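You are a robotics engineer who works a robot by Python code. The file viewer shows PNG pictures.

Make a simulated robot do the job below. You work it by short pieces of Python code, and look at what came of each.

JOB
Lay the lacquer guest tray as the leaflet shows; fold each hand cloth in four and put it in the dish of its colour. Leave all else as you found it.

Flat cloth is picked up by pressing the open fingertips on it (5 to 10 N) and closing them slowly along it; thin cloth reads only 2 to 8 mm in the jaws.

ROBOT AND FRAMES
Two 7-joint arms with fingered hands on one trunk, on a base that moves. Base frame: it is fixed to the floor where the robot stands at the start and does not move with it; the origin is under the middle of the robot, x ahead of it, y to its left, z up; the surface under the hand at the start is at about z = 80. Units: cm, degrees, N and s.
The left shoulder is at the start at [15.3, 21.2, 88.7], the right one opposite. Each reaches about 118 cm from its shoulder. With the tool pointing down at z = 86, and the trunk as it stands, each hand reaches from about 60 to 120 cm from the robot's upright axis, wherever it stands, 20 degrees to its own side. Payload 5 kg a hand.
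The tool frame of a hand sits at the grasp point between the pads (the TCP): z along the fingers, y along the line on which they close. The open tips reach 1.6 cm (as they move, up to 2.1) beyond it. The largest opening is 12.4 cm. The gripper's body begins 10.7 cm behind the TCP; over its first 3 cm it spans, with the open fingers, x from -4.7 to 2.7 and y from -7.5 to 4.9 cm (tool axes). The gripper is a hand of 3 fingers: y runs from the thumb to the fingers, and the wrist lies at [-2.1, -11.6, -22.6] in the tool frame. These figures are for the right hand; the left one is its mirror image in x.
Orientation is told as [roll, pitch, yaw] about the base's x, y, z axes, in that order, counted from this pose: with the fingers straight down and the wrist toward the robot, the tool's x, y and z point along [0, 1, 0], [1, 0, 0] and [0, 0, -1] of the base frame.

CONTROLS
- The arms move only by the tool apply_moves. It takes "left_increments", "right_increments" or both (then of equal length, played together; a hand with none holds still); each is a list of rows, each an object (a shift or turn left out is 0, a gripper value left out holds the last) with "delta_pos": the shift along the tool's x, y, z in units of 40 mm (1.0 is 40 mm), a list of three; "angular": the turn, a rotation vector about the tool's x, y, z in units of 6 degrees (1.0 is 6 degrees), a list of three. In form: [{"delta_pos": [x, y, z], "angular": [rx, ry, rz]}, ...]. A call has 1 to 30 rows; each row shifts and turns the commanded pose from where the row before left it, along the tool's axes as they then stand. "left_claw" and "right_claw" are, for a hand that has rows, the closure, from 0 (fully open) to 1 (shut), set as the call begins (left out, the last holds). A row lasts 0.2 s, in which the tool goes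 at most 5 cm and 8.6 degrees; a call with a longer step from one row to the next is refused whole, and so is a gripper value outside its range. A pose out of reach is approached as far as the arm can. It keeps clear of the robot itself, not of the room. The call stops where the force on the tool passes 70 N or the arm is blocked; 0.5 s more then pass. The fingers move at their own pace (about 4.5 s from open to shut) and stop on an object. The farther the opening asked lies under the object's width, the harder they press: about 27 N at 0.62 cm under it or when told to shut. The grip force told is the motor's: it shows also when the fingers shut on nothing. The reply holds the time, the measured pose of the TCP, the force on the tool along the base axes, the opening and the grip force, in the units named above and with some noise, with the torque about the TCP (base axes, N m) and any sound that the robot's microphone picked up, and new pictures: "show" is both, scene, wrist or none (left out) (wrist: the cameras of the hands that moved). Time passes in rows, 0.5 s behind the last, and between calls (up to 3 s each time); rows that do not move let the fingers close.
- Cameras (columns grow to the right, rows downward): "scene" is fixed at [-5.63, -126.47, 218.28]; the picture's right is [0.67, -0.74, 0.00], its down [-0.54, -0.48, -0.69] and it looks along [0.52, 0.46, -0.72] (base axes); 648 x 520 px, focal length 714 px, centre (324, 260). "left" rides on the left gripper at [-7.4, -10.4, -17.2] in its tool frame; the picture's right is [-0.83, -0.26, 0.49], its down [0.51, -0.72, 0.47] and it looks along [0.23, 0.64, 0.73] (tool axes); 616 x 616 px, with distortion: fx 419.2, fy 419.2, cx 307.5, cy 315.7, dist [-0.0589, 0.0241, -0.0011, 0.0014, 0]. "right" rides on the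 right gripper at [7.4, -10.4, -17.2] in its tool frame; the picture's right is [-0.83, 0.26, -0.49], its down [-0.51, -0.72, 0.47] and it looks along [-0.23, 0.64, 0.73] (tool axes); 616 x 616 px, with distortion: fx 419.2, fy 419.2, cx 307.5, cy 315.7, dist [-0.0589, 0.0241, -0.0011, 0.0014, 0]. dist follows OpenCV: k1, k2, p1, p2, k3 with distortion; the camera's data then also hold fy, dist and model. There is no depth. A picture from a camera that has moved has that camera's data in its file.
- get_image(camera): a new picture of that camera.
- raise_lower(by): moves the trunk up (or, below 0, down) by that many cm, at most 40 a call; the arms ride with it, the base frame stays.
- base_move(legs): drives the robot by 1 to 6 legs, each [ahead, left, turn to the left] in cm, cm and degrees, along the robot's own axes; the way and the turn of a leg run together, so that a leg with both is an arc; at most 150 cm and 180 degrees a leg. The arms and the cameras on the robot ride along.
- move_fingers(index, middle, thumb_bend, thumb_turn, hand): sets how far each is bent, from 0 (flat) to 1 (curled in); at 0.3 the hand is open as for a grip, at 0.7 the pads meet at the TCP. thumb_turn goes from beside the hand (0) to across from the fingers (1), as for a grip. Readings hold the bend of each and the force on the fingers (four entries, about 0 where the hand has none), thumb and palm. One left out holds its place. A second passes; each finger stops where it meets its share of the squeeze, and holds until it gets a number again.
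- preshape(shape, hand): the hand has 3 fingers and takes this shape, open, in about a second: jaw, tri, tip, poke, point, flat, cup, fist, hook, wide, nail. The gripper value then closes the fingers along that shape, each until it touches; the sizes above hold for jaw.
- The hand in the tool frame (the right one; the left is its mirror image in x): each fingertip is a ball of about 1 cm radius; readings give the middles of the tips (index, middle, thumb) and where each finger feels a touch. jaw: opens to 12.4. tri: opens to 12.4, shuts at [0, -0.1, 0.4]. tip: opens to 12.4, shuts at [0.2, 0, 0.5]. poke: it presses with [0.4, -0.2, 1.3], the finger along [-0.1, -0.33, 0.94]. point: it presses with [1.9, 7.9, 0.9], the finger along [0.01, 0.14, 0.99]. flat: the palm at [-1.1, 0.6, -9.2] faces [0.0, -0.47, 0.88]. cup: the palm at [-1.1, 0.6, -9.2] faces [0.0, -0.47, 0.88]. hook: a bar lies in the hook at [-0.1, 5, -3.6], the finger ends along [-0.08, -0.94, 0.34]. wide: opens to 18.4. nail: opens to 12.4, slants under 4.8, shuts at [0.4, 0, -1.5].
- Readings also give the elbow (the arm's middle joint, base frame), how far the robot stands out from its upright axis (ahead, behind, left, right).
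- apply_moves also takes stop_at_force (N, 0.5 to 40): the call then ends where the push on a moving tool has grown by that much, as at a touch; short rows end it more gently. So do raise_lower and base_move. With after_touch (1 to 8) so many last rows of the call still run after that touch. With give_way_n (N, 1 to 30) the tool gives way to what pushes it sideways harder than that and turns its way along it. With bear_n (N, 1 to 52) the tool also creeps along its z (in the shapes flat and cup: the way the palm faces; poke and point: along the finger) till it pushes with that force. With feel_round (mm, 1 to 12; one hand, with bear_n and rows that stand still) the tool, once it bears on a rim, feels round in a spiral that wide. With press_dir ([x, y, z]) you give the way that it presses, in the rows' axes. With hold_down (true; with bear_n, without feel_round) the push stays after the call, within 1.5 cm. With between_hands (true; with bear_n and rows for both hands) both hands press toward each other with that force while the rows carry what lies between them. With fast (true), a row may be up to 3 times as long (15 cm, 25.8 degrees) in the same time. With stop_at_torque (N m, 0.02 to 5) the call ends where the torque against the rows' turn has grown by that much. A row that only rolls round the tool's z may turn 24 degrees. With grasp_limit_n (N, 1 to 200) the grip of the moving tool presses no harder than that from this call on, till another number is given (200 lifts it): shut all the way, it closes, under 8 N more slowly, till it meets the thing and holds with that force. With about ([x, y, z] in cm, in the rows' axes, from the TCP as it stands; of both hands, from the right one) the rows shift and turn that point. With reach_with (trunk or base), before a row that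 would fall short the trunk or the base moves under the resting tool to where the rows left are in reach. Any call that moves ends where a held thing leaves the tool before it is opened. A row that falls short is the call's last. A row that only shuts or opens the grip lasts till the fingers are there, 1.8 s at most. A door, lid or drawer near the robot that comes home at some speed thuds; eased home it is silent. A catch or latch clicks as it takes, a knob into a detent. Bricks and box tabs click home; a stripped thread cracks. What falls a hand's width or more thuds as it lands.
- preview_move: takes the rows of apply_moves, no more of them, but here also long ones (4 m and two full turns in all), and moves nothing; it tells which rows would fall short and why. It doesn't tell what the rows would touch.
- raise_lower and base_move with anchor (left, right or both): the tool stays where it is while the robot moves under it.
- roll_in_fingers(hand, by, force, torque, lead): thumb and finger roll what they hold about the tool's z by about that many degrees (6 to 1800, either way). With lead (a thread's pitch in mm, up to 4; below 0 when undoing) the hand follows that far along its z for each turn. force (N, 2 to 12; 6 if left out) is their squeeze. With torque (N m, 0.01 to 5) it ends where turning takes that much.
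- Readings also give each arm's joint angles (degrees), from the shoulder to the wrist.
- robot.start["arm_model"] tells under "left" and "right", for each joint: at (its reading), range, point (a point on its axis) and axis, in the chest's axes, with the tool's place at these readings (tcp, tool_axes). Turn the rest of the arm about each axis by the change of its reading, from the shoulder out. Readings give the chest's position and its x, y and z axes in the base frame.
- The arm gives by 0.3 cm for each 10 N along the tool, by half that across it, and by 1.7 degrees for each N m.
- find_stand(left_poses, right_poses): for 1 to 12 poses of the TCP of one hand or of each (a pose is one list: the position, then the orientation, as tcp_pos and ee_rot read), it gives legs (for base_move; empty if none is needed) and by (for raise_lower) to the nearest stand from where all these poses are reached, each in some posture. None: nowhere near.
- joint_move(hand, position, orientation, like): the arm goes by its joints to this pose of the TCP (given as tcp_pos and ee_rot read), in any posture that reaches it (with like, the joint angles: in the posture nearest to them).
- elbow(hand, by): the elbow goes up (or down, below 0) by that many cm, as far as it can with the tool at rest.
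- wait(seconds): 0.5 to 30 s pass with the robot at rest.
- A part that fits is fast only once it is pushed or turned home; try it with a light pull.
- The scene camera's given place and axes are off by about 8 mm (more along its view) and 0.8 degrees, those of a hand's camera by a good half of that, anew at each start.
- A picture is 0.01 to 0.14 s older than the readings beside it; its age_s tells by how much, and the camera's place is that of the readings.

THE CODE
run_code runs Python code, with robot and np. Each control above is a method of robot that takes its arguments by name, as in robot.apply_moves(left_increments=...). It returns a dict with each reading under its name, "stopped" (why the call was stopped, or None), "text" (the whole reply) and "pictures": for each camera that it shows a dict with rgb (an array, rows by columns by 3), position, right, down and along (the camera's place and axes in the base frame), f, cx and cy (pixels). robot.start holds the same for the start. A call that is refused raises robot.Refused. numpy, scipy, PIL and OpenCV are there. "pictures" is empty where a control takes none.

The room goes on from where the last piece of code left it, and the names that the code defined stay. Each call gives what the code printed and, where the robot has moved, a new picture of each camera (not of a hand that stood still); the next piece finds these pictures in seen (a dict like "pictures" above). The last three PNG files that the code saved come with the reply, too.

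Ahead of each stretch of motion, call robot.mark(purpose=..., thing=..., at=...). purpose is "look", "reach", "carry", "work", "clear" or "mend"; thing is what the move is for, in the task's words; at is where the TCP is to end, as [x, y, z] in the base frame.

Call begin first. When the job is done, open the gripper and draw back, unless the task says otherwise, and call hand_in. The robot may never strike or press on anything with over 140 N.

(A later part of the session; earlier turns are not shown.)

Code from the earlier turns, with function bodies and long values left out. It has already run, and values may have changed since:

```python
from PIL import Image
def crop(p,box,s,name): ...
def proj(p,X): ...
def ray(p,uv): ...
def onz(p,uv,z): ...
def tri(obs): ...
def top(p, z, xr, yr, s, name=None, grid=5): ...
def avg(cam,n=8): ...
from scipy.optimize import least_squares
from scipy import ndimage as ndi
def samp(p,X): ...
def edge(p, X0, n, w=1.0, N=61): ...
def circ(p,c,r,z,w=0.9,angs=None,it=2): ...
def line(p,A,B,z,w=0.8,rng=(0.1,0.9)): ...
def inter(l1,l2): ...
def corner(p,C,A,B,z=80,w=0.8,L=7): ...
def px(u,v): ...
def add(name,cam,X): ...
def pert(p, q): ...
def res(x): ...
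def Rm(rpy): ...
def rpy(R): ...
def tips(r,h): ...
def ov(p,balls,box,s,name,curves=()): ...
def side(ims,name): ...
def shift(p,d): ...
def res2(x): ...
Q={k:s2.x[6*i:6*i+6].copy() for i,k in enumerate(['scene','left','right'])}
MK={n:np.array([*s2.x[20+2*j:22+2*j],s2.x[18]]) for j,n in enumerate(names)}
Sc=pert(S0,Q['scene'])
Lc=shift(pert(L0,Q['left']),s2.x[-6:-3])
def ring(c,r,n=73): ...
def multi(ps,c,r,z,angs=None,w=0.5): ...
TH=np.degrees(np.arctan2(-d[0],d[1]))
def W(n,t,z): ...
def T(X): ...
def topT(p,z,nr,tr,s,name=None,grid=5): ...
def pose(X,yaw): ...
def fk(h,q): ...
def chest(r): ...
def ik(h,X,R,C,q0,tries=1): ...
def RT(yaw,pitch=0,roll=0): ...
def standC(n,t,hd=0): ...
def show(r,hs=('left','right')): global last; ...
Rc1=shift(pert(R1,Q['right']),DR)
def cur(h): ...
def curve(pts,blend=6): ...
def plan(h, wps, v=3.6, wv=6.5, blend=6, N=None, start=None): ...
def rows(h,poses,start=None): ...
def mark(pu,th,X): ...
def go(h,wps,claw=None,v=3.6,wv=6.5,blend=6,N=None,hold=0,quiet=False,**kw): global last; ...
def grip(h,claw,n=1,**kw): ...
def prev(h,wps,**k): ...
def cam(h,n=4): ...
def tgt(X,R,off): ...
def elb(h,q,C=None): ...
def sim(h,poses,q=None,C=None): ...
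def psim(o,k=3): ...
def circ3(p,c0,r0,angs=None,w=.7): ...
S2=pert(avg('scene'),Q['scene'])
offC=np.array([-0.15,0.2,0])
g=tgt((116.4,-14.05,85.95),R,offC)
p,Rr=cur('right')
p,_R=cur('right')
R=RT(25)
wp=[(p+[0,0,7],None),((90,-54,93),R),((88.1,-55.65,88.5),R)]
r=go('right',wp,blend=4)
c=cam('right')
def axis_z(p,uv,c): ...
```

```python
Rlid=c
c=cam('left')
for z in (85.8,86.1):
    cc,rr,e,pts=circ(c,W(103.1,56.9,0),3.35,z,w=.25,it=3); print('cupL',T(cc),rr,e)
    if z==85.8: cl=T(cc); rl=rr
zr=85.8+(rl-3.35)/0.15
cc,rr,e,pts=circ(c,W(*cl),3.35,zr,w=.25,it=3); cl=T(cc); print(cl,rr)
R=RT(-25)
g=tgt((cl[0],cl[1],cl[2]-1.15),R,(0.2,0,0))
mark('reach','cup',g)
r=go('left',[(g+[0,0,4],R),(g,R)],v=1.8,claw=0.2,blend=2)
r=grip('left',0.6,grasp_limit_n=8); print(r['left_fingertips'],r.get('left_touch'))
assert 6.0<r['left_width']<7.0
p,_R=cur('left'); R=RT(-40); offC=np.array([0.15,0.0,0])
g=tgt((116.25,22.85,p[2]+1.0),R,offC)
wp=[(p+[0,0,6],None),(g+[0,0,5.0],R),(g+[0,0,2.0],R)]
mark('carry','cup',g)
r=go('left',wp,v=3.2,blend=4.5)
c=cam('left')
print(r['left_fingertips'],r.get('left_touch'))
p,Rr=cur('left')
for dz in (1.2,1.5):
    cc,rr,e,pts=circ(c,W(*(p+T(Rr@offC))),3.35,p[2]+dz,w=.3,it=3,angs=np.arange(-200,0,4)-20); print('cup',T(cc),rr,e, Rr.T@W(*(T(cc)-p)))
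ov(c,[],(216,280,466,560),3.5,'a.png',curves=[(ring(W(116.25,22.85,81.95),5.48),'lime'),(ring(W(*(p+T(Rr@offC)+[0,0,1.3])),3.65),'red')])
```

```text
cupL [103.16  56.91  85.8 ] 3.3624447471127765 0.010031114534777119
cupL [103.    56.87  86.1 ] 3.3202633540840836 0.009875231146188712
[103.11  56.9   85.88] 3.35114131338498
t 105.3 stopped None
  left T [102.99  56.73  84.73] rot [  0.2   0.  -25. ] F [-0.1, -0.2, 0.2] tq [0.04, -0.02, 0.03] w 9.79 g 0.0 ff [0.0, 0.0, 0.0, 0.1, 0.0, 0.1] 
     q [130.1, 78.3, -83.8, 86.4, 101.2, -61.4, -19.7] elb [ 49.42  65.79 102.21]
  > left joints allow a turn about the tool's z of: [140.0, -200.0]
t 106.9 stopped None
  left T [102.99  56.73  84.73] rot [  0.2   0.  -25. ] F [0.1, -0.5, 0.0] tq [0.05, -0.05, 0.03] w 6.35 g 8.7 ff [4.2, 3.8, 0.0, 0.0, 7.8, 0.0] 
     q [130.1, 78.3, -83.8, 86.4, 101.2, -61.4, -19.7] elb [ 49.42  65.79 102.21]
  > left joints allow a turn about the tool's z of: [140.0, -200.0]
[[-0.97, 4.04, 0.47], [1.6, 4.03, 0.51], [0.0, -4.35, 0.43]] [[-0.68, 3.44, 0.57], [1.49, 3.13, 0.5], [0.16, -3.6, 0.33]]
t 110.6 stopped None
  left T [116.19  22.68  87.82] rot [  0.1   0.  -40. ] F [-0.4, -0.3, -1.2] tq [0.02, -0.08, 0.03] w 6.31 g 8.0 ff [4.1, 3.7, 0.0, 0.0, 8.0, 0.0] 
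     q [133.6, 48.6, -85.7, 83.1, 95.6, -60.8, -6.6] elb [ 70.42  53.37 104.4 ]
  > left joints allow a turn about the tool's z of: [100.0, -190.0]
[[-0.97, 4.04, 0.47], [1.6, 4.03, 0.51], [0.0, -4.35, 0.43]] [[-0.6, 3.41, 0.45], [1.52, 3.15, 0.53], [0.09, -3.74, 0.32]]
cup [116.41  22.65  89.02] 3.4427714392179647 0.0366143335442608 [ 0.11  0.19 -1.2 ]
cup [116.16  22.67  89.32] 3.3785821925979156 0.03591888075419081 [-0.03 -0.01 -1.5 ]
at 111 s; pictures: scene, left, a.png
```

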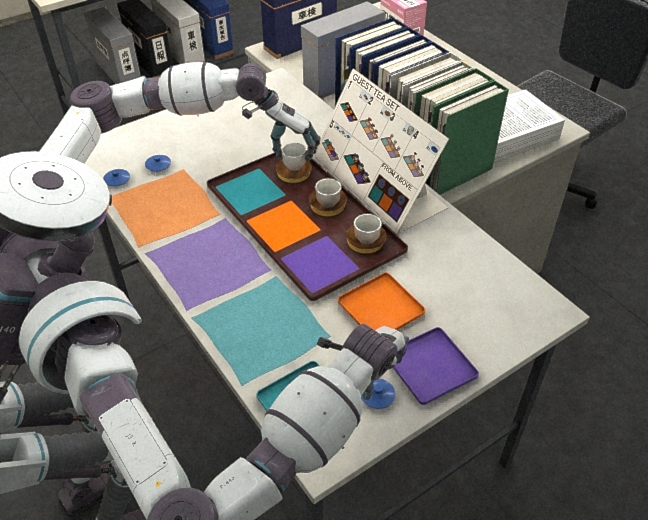

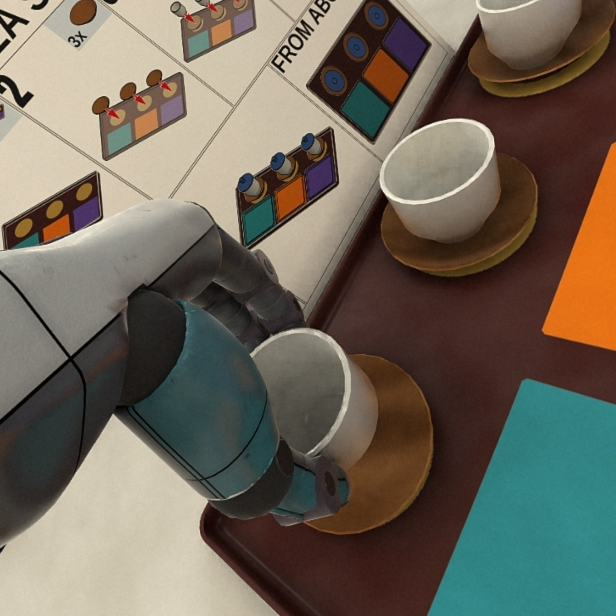

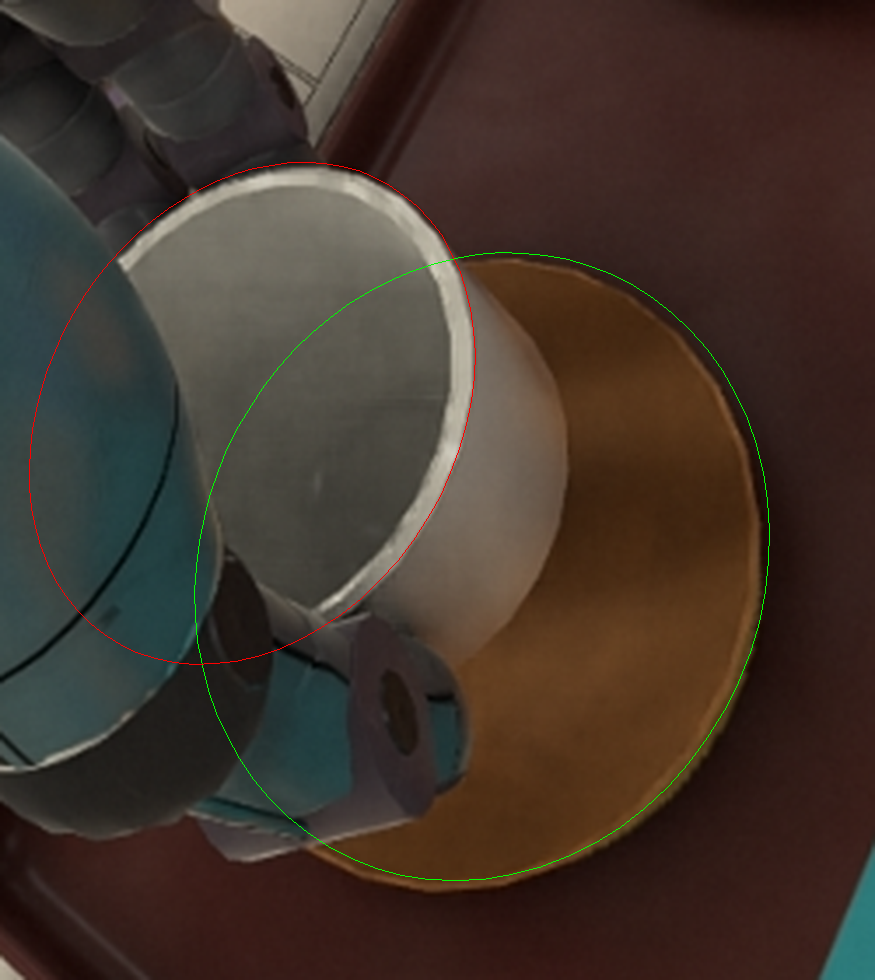

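```python
r=go('left',[((116.15,23.0,85.3),R)],v=0.45,stop_at_force=2.5)
assert r['stopped'] and abs(cur('left')[0][2]-85.8)<0.4
mark('clear','cup',(116.15,23,92))
r=grip('left',0.22)
p,_R=cur('left'); R=RT(-25)
wp=[(p+[0,0,7],None),((86,50,92.5),R),((83.9,51.15,88),R)]
psim(sim('left',plan('left',wp,blend=4)),5)
mark('reach','lid',(83.9,51.15,83))
r=go('left',wp,blend=4)
c=cam('left')
for z in (80.1,80.4,80.7):
    cc,rr,e,pts=circ(c,W(83.9,51.15,0),4.05,z,w=.5,it=3); print(T(cc),rr,e)
crop(c,(250,330,450,560),4.5,'a.png')
print('knob R',T(axis_z(Rlid,(170+446/4.5-.5,330+467/4.5-.5),W(88.15,-55.77,0))))
S2=pert(avg('scene'),Q['scene']); CUP={}
for k in('c1','c2','c3'):
    cc,rr,e,pts=circ(S2,MK[k],3.35,86.8,w=.5,it=3); print(k,T(cc),rr,e); CUP[k]=T(cc)
```

```text
t 112.7 stopped stopped in row 8 (left hand): the force on the tool changed by as much as was asked; the commanded pose now lies on the row's line, as far along as the tool got
  left T [116.12  22.98  85.65] rot [ -0.4   0.  -40. ] F [-0.1, 0.0, -0.9] tq [0.01, -0.02, 0.01] w 6.29 g 8.1 ff [4.6, 3.8, 0.1, 0.1, 7.8, 0.0] 
     q [132.4, 49.1, -86.5, 83.3, 95.9, -59.0, -7.1] elb [ 70.23  53.65 103.69]
  > left joints allow a turn about the tool's z of: [100.0, -200.0]
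  > stopped in row 8 (left hand): the force on the tool changed by as much as was asked; the commanded pose now lies on the row's line, as far along as the tool got
t 114.1 stopped None
  left T [116.12  22.97  85.64] rot [ -0.4   0.  -40. ] F [0.0, 0.0, -0.1] tq [-0.01, -0.02, 0.0] w 9.82 g 0.0 ff [0.0, 0.1, 0.1, 0.1, 0.0, 0.0] 
     q [132.3, 49.1, -86.5, 83.3, 95.9, -59.0, -7.2] elb [ 70.23  53.65 103.69]
  > left joints allow a turn about the tool's z of: [100.0, -200.0]
   [116.12  22.97  86.84] [133.  49. -86.  83.  96. -60.  -7.] 0.01 [ 70.28  53.56 104.16]
   [106.61  31.5   92.6 ] [138.  63. -85.  97.  97. -65.  -2.] 0.0 [ 60.56  60.89 105.69]
   [93.24 43.51 92.53] [139.  84. -84. 110.  98. -68.  -2.] 0.0 [ 44.38  66.84 103.63]
   [83.9  51.15 88.  ] [138.  99. -86. 117. 100. -65.  -8.] 0.01 [ 31.97  67.3  101.47]
   [83.9  51.15 88.  ] [138.  99. -86. 117. 100. -65.  -8.] 0.01 [ 31.97  67.3  101.47]
t 117.8 stopped None
  left T [83.89 51.21 88.02] rot [  0.    0.1 -25.2] F [-0.2, -0.1, 0.2] tq [0.03, -0.03, 0.02] w 9.82 g 0.1 ff [0.1, 0.0, 0.0, 0.0, 0.1, 0.0] 
     q [137.4, 99.2, -85.6, 116.4, 99.8, -64.9, -8.8] elb [ 31.98  67.34 101.51]
  > left joints allow a turn about the tool's z of: [110.0, -100.0]
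[84.17 50.96 80.1 ] 4.085806294032095 0.016233572584480438
[84.01 50.94 80.4 ] 4.037376828298143 0.015957836252308066
[83.86 50.91 80.7 ] 3.988963394948389 0.015681387794310275
knob R [ 88.15 -55.76  82.63]
c1 [116.23  22.73  86.8 ] 3.7751232956774445 0.04472103883519063
c2 [116.41   4.77  86.8 ] 3.796826531801348 0.04857660403102915
c3 [116.61 -13.59  86.8 ] 3.5572924187185158 0.09400132415304552
at 118 s; pictures: scene, left, a.png
```

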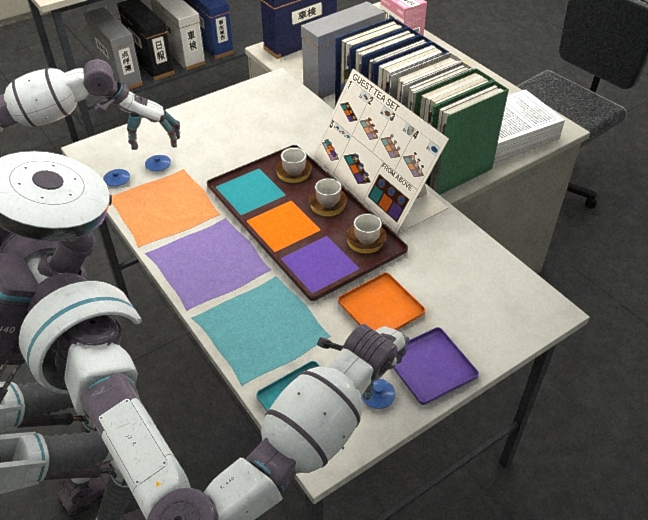

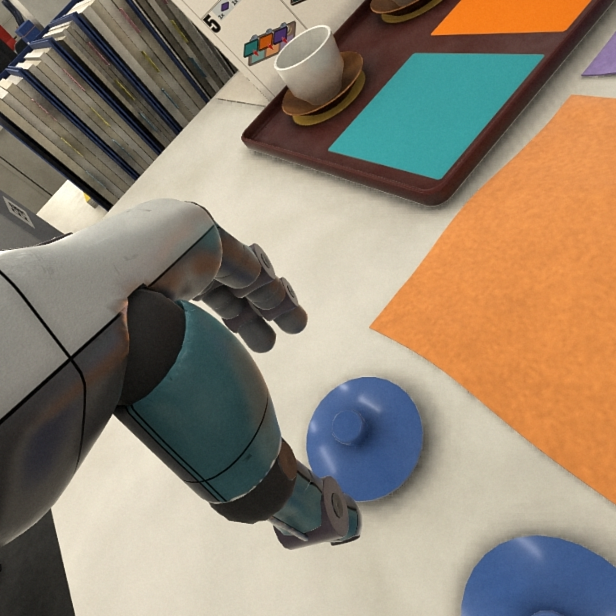

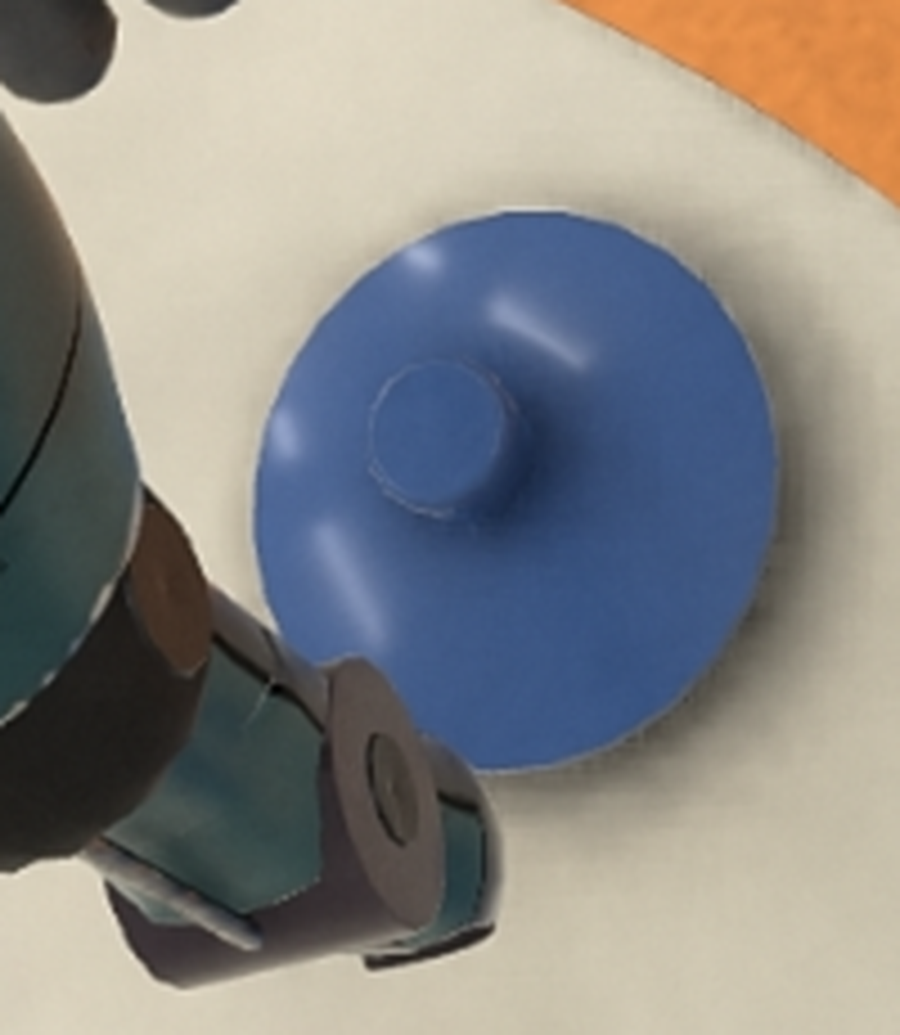

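```python
g=tgt((84.03,50.94,84.2),R,(0.2,0,0))
r=go('left',[(g,R)],claw=0.76,N=14,show='wrist')
print(r['left_fingertips'])
c=pert(r['pictures']['left'],Q['left'])
ov(c,[(X,.85,'red') for X in tips(r,'left')],(220,300,420,520),4.5,'a.png',curves=[(ring(W(84.03,50.94,80.3),4.05),'lime'),(ring(W(84.03,50.94,82.35),.97),'lime')])
```

```text
t 120.9 stopped None
  left T [83.94 50.82 84.18] rot [  0.    0.2 -24.8] F [-0.4, -0.2, -0.1] tq [0.03, -0.08, 0.05] w 2.83 g 0.1 ff [0.1, 0.1, 0.0, 0.0, 0.0, 0.0] 
     q [134.2, 99.9, -87.6, 117.6, 97.6, -60.0, -8.5] elb [ 31.46  67.21 101.6 ]
  > left joints allow a turn about the tool's z of: [160.0, -110.0]
[[-0.79, 2.46, 0.45], [1.69, 2.53, 0.46], [0.03, -2.54, 0.38]]
at 121 s; pictures: scene, left, a.png
```

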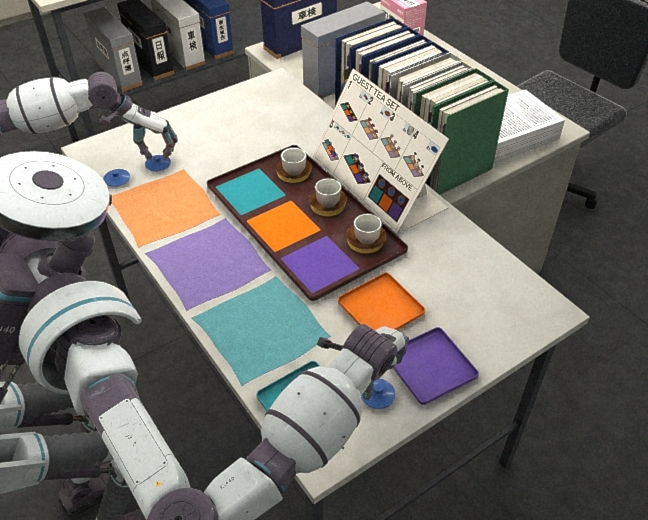

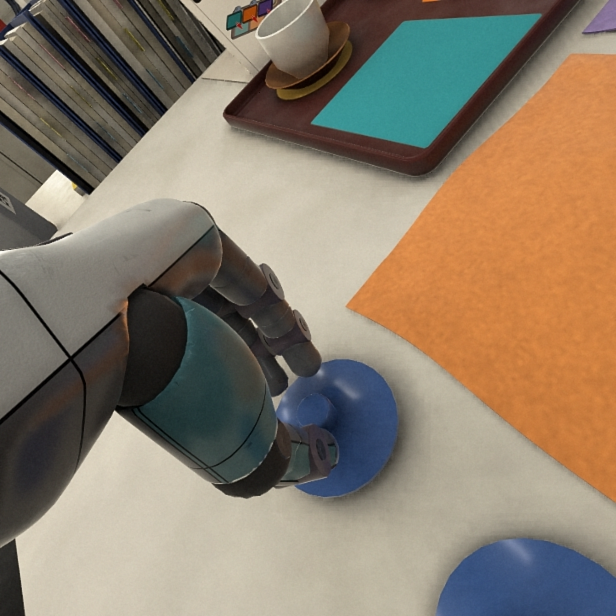

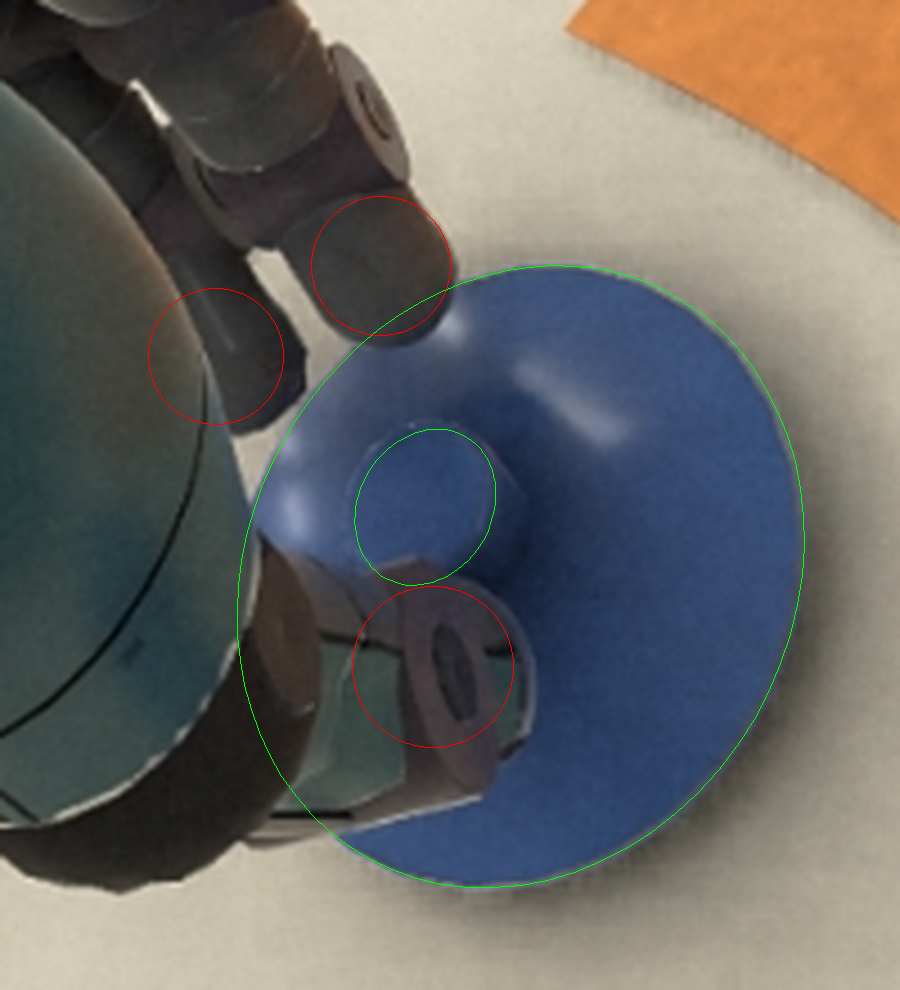

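```python
g=tgt((84.03,50.94,82.3),R,(0.2,0,0))
p,_R=cur('left')
ps=[(np.r_[g[:2],z],R) for z in np.arange(p[2]-0.25,82.25,-0.2)]
r=robot.apply_moves(left_increments=rows('left',ps),stop_at_force=1.5); show(r,('left',)); print(r['left_fingertips'],r.get('left_touch'))
```

```text
t 122.7 stopped stopped in row 6 (left hand): the force on the tool changed by as much as was asked; the commanded pose now lies on the row's line, as far along as the tool got
  left T [83.96 50.71 83.31] rot [ -0.1  -0.3 -25.3] F [-0.1, 0.0, 0.0] tq [0.0, -0.02, 0.01] w 3.08 g 0.0 ff [0.0, 0.0, 0.1, 0.0, 0.0, 0.0] 
     q [133.4, 100.1, -88.2, 117.7, 97.8, -58.4, -9.4] elb [ 31.27  67.26 101.59]
  > left joints allow a turn about the tool's z of: [170.0, -110.0]
  > stopped in row 6 (left hand): the force on the tool changed by as much as was asked; the commanded pose now lies on the row's line, as far along as the tool got
[[-0.79, 2.46, 0.45], [1.69, 2.53, 0.46], [0.01, -2.48, 0.22]] None
at 123 s; pictures: scene, left
```

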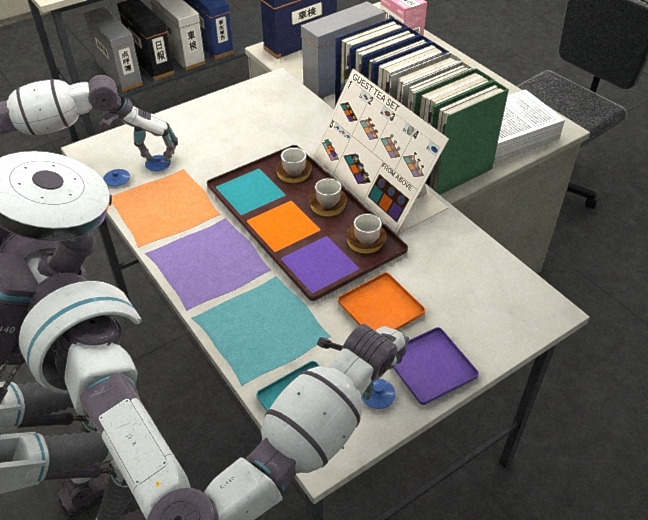

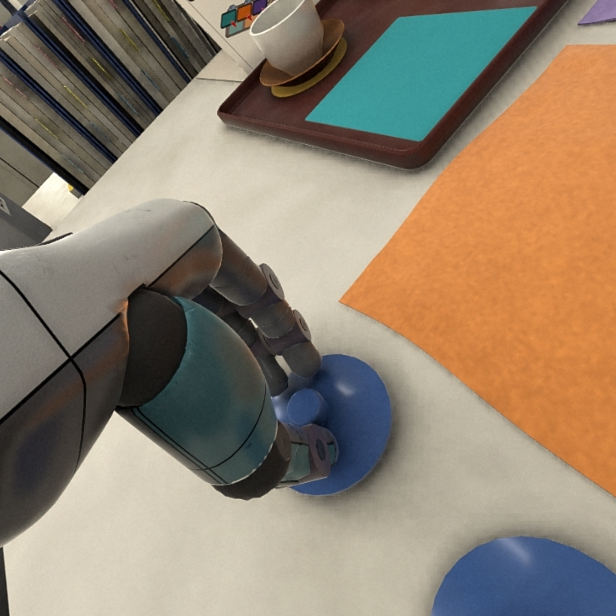

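```python
r=grip('left',1.0,grasp_limit_n=7,show='wrist'); print(r['left_fingertips'],r.get('left_touch'))
c=pert(r['pictures']['left'],Q['left'])
ov(c,[(X,.85,'red') for X in tips(r,'left')],(220,300,420,520),4.5,'a.png',curves=[(ring(W(84.03,50.94,80.3),4.05),'lime'),(ring(W(84.03,50.94,82.35),.97),'lime')])
```

```text
t 124.6 stopped None
  left T [83.95 50.65 83.52] rot [ -0.1  -0.6 -25.3] F [-0.6, -0.1, 4.3] tq [-0.08, -0.03, -0.01] w 0.82 g 7.1 ff [9.4, 0.8, 0.1, 0.0, 7.2, 0.0] 
     q [133.5, 100.2, -88.1, 117.7, 98.0, -58.3, -9.5] elb [ 31.15  67.23 101.61]
  > left joints allow a turn about the tool's z of: [170.0, -110.0]
[[-0.74, 1.3, 0.65], [1.68, 0.84, 0.41], [-0.02, -2.22, 0.45]] [[-0.63, 1.12, 1.03], [0.88, 0.31, 0.3], [-0.07, -1.32, 0.27]]
at 125 s; pictures: scene, left, a.png
```

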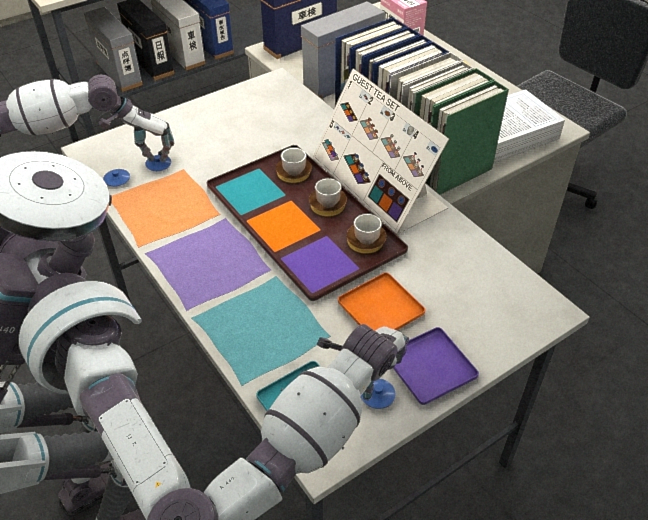

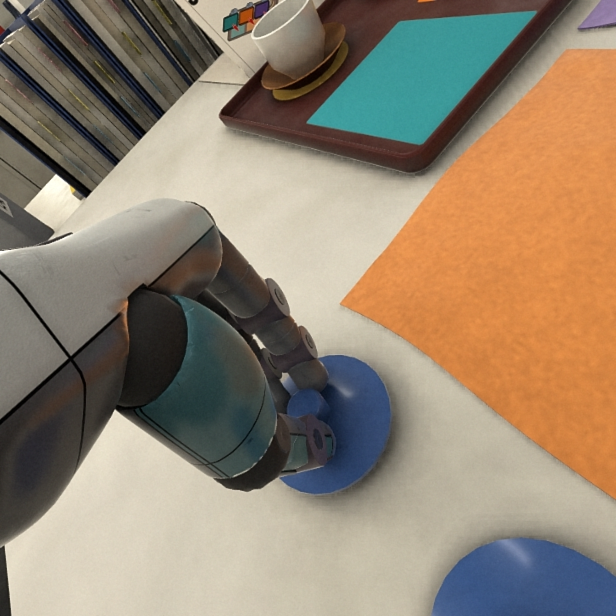

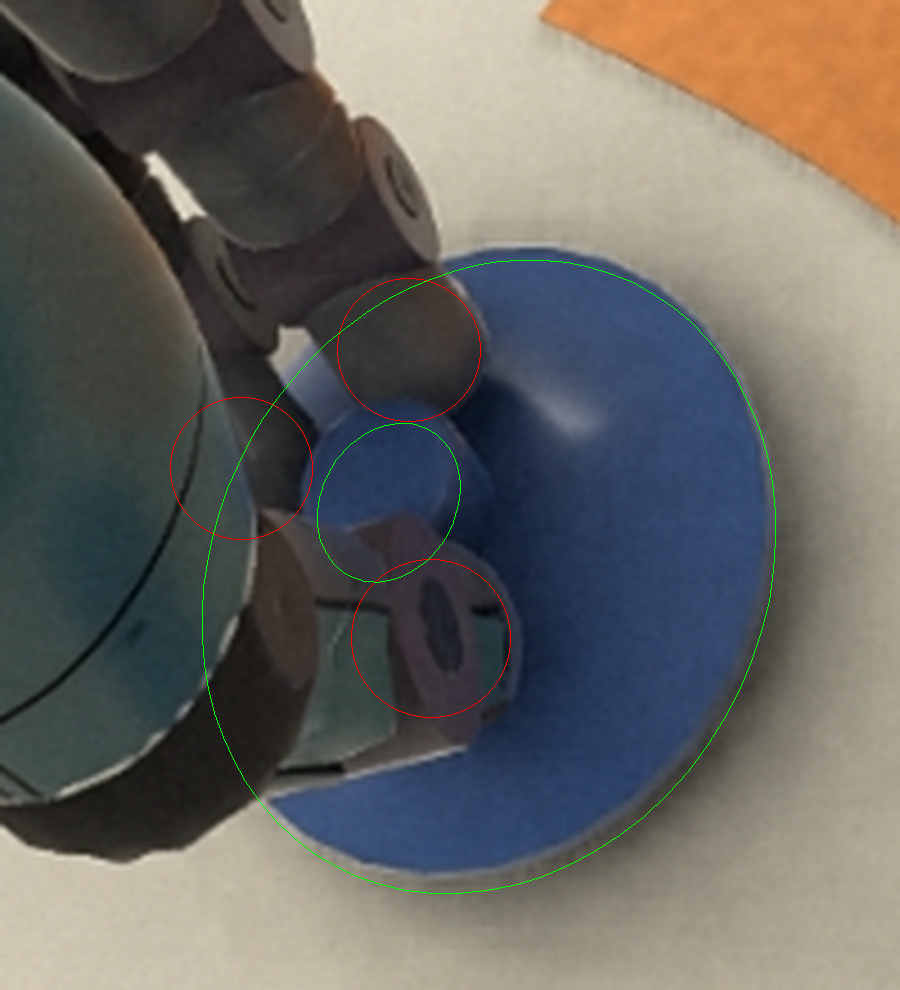

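```python
p,_R=cur('left')
mark('carry','lid',(116.3,4.7,90))
r=go('left',[(p+[0,0,3],None)],v=1.0); print(r['left_fingertips'],r.get('left_touch'))
c=cam('left'); p,Rr=cur('left')
o=circ3(c,W(*(p+[0.1,.25,-3.1])),4.05,angs=np.arange(-200,20,4)); print(o,Rr.T@W(*(o[0]-p)))
ov(c,[],(220,300,420,520),4.5,'a.png',curves=[(ring(W(*o[0]),4.05),'lime'),(ring(W(*o[0])+[0,0,2.05],.97),'lime')])
```

```text
t 126.0 stopped None
  left T [84.02 50.71 86.35] rot [ -0.1  -0.3 -25.2] F [-0.3, 0.1, -0.6] tq [-0.03, -0.06, 0.03] w 0.78 g 7.5 ff [6.0, 1.0, 0.0, 0.0, 7.0, 0.1] 
     q [134.1, 99.6, -84.9, 117.2, 99.2, -61.9, -8.8] elb [ 31.67  67.27 101.8 ]
  > left joints allow a turn about the tool's z of: [140.0, -100.0]
[[-0.85, 1.46, 0.63], [1.68, 0.84, 0.41], [0.01, -2.12, 0.38]] [[-0.44, 0.7, 0.5], [0.82, 0.38, 0.36], [-0.09, -1.41, 0.46]]
(array([84.08, 50.97, 83.74]), array([-1.39, -4.23]), np.float64(0.02234835552052683)) [ 0.27 -0.07  2.6 ]
at 126 s; pictures: scene, left, a.png
```

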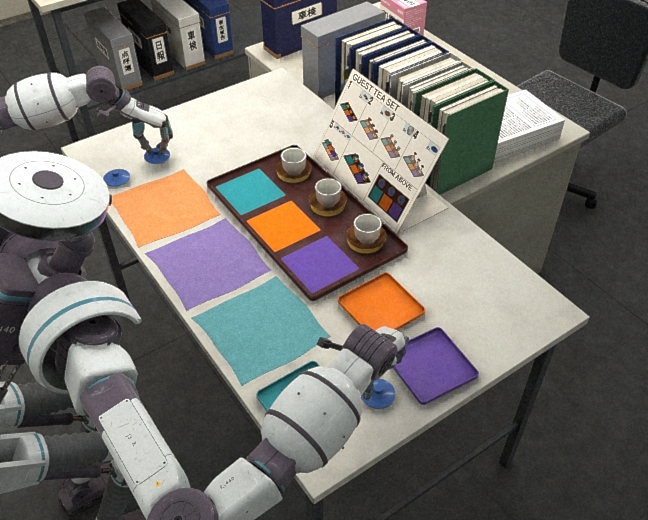

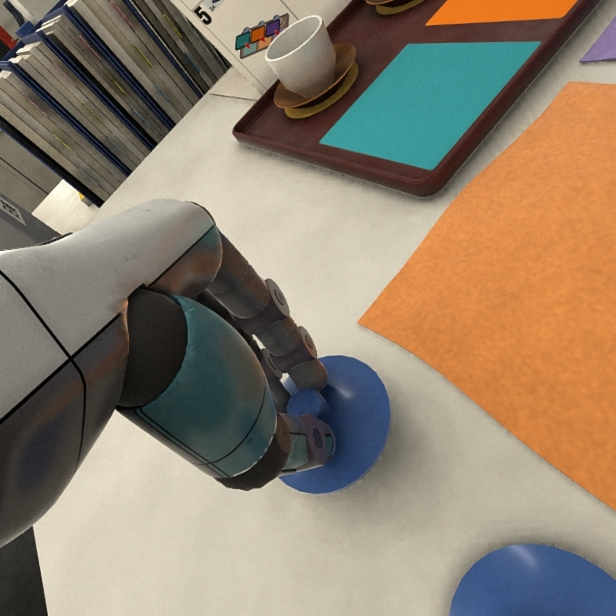

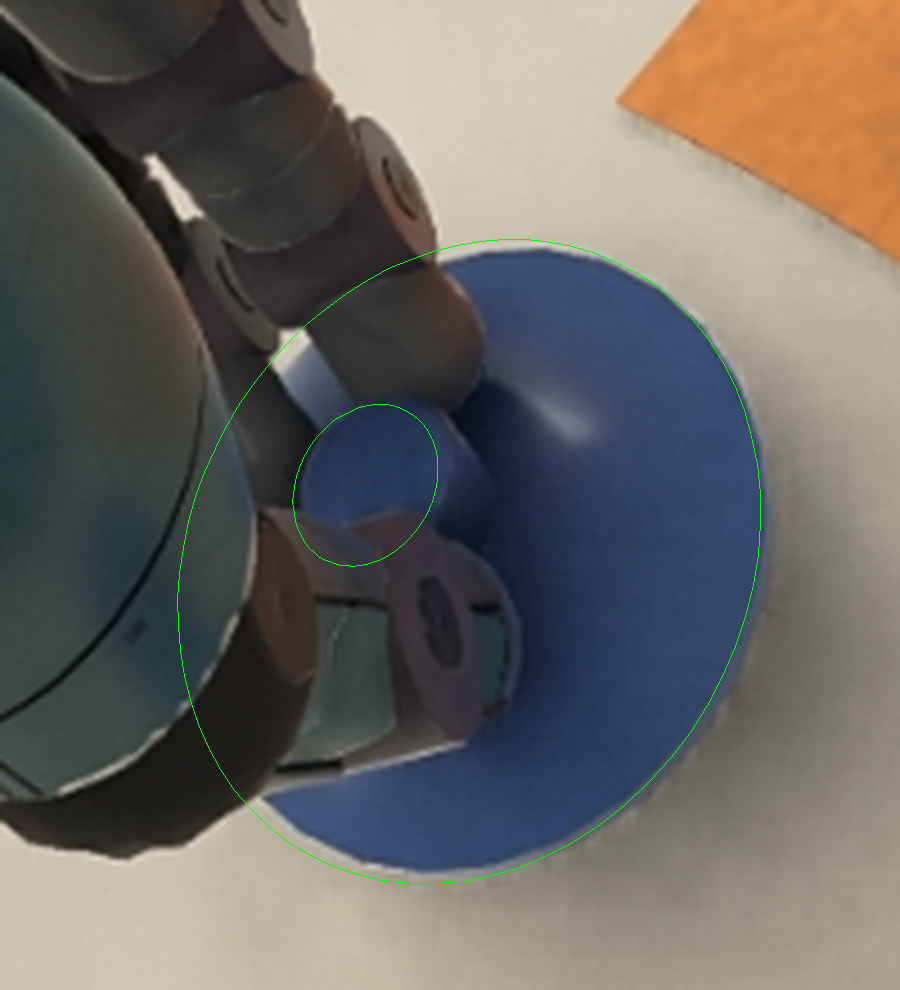

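```python
p,_R=cur('left'); R=RT(-35); offL=np.array([0.2,0.1,0])
g=tgt((116.3,4.8,90),R,offL)
r=go('left',[(p+[4,-4,8],None),(g+[-1,2,5.2],R),(g+[0,0,3.8],R)],v=3.2,blend=5)
c=cam('left'); print(r['left_fingertips'],r.get('left_touch'))
p,Rr=cur('left')
def lidfit(c,h,dz=None):
    p,Rr=cur(h); an=np.arange(-190,0,4)-20 if h=='left' else np.arange(10,200,4)+10
    best=None
    for z in (2.6,2.9,3.2):
        cc,rr,e,pts=circ(c,W(*p),4.05,p[2]-z,w=.6,it=3,angs=an); print('lid',T(cc),round(rr,3),round(e,3),Rr.T@W(*(T(cc)-p)))
lidfit(c,'left')
side([Image.fromarray(topT(c,86.85,(108,124),(-3,13),36)),Image.fromarray(topT(c,p[2]-2.9,(108,124),(-3,13),36))],'a.png')
ov(c,[],(240,300,460,560),4,'b.png',curves=[(ring(W(116.3,4.8,86.85),3.65),'lime'),(ring(W(116.3,4.8,81.95),5.48),'red')])
```

```text
t 130.7 stopped None
  left T [116.17   4.71  93.68] rot [  0.4   0.1 -35. ] F [0.2, -0.1, -0.5] tq [0.01, 0.02, -0.01] w 0.84 g 6.7 ff [7.0, 0.9, 0.0, 0.0, 7.7, 0.1] 
     q [137.2, 34.4, -84.1, 84.3, 85.0, -65.2, 16.4] elb [ 77.42  43.94 107.7 ]
  > left joints allow a turn about the tool's z of: [100.0, -160.0]
[[-0.87, 1.36, 0.6], [1.58, 0.71, 0.44], [0.01, -2.12, 0.38]] [[-0.65, 0.79, 0.65], [0.84, 0.25, 0.3], [-0.03, -1.38, 0.38]]
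lid [116.09   4.87  91.08] 3.917 0.039 [ 0.07 -0.15  2.6 ]
lid [116.31   5.6   90.78] 4.654 0.061 [ 0.79 -0.39  2.91]
lid [116.47   5.65  90.48] 4.752 0.066 [ 0.92 -0.28  3.21]
at 131 s; pictures: scene, left, a.png, b.png
```

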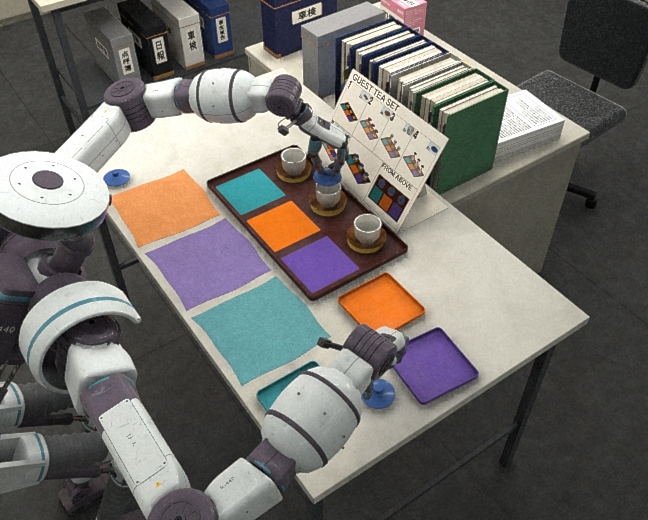

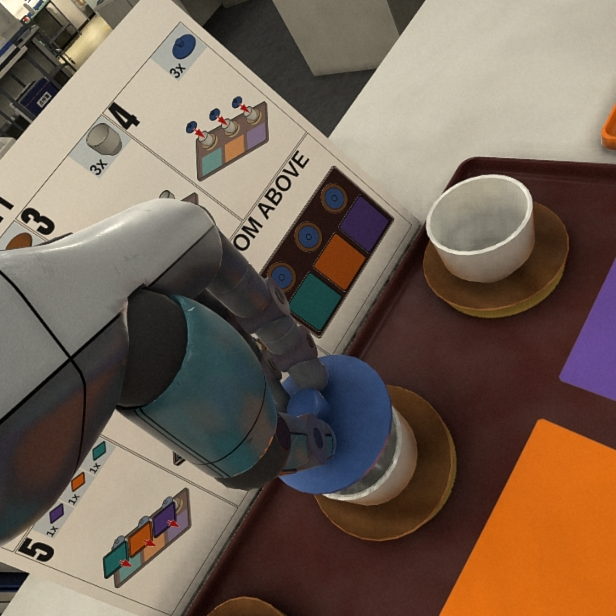

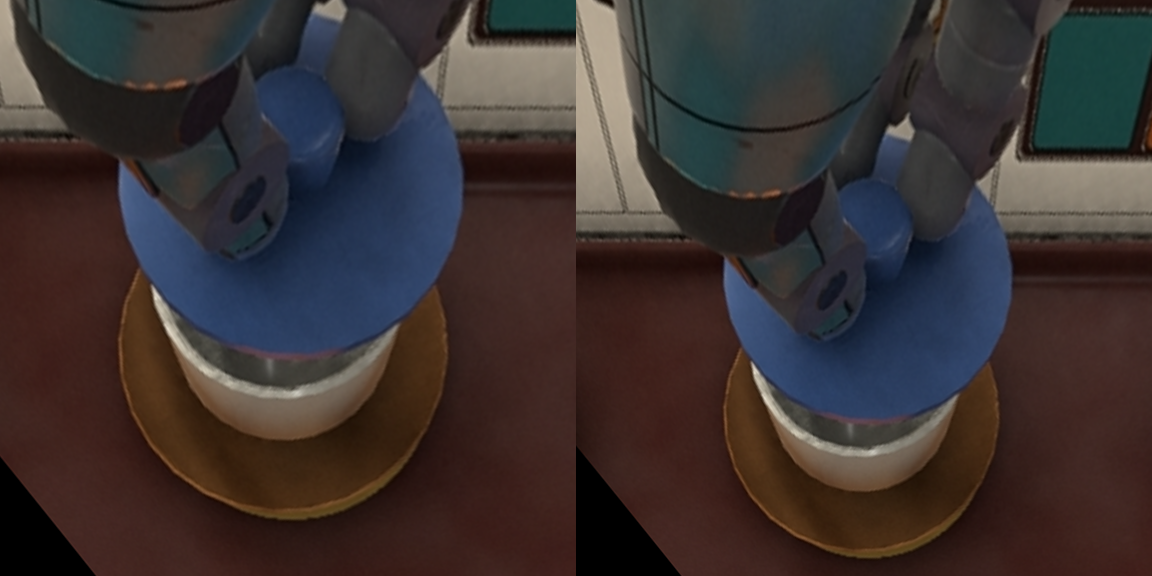

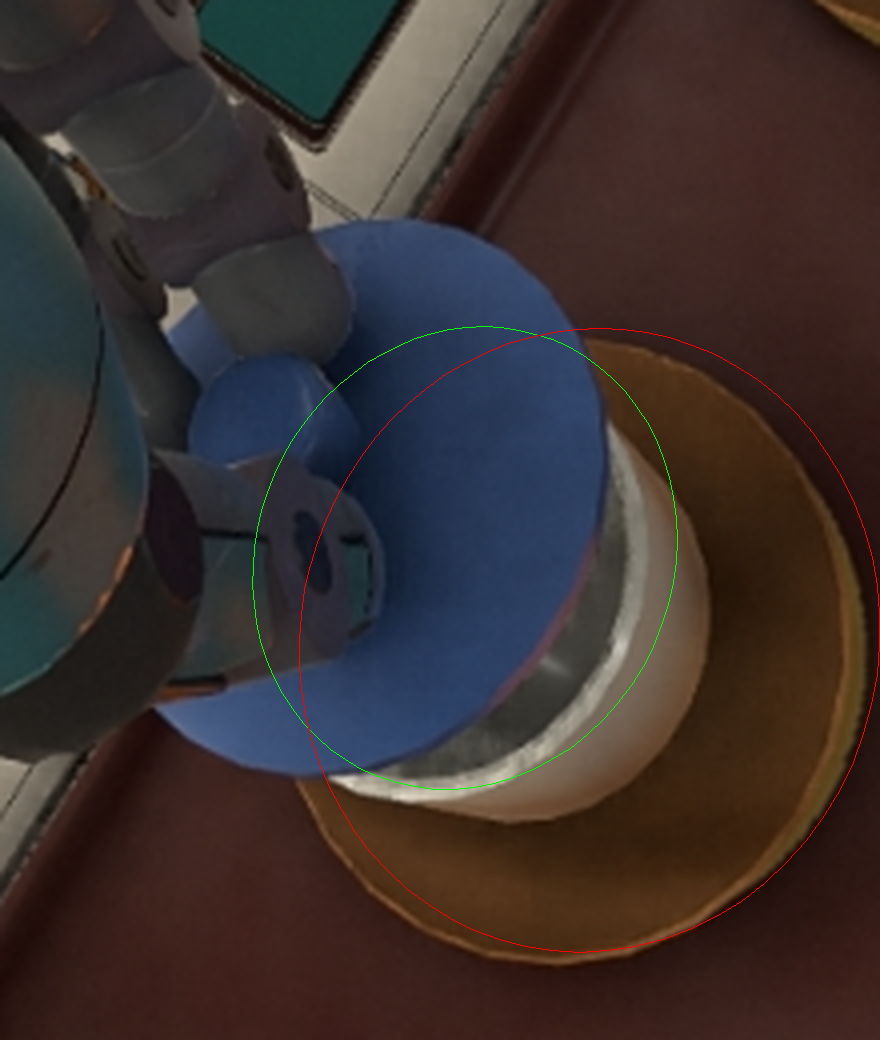

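```python
def fitfix(p,c0,r0,angs,w=.35,it=3,mode='edge',fixz=True):
    c0=np.array(c0,float)
    for _ in range(it):
        pts=[]
        for a in np.radians(np.array(angs,float)+TH):
            n=np.array([np.cos(a),np.sin(a),0]); X=W(*c0)+r0*n
            if mode=='edge': e=edge(p,X,n,w)
            else:
                t=np.linspace(-w,w,41); v=samp(p,X+t[:,None]*n).min(1)
                if np.isnan(v).any(): continue
                v=ndi.gaussian_filter1d(v,2,mode='nearest'); ww=np.clip(v-(v.max()-0.3*(v.max()-v.min())),0,None); e=X+(t@ww/ww.sum())*n
            if e is not None: pts.append(e)
        u=proj(p,np.array(pts))
        def f(q):
            z=c0[2] if fixz else q[2]
            return np.linalg.norm(T(onz(p,u,z))[:,:2]-q[:2],axis=1)-r0
        s=least_squares(f,c0[:2] if fixz else c0,loss='cauchy',f_scale=.04); c0[:len(s.x)]=s.x
    return c0,np.median(np.abs(s.fun))
print('saucer',fitfix(c,(116.4,5.2,81.95),5.48,list(range(80,170,4))+list(range(262,290,4)),fixz=False))
print('cup',fitfix(c,(116.6,5.36,86.85),3.5,range(115,245,4),mode='ridge'))
print('cup3',fitfix(c,(116.6,-13.2,86.85),3.5,range(0,360,6),mode='ridge',fixz=False))
print('lid',fitfix(c,(116.5,4.89,90.8),4.05,list(range(85,125,4))+list(range(235,320,4)),fixz=False))
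print('lid',fitfix(c,(116.5,4.89,90.8),4.05,range(85,320,4),fixz=False))
```

```text
saucer (array([116.58,   5.23,  82.01]), np.float64(0.008699698622481655))
cup (array([116.56,   5.19,  86.85]), np.float64(0.00847751165178634))
cup3 (array([116.73, -13.23,  86.67]), np.float64(0.011188684652216452))
lid (array([116.48,   4.9 ,  90.45]), np.float64(0.0127763146689297))
lid (array([116.46,   4.89,  90.47]), np.float64(0.030131927855403973))
at 131 s; pictures: none, as the robot has not moved
```

```python
p,Rr=cur('left'); d=np.array([0.09,0.29,0])
ps=[(np.r_[(p+d)[:2],z],R) for z in [93.2,92.5,91.8,91.3,90.95,90.65,90.4,90.2,90.0,89.8,89.6]]
r=robot.apply_moves(left_increments=rows('left',ps),stop_at_force=2); show(r,('left',)); print(r['left_fingertips'],r.get('left_touch'))
c=cam('left'); S2=pert(avg('scene'),Q['scene'])
p,Rr=cur('left')
print('lid',fitfix(c,(116.5,5.19,p[2]-3.2),4.05,range(85,320,4),fixz=False))
print('saucer',fitfix(c,(116.5,5.2,81.95),5.48,list(range(80,170,4))+list(range(262,290,4)),fixz=False))
side([ov(c,[],(240,300,460,560),3,None),ov(S2,[],(300,150,360,225),10,None)],'a.png')
```

```text
t 133.3 stopped stopped in row 10 (left hand): the force on the tool changed by as much as was asked; the commanded pose now lies on the row's line, as far along as the tool got
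  left T [116.24   4.96  90.24] rot [ -0.1   0.1 -35. ] F [-0.2, -0.1, 0.8] tq [0.01, -0.01, 0.02] w 0.84 g 7.5 ff [8.2, 0.9, 0.1, 0.0, 8.4, 0.0] 
     q [134.4, 35.2, -84.1, 85.2, 83.3, -63.3, 16.7] elb [ 77.26  44.52 105.68]
  > left joints allow a turn about the tool's z of: [100.0, -160.0]
  > stopped in row 10 (left hand): the force on the tool changed by as much as was asked; the commanded pose now lies on the row's line, as far along as the tool got
[[-0.9, 1.29, 0.58], [1.58, 0.71, 0.44], [0.01, -2.12, 0.38]] [[-0.65, 0.9, 0.71], [0.82, 0.34, 0.4], [-0.2, -1.64, 0.55]]
lid (array([116.44,   5.05,  87.07]), np.float64(0.013570960014693156))
saucer (array([116.56,   5.26,  82.03]), np.float64(0.010860554292263735))
at 133 s; pictures: scene, left, a.png
```

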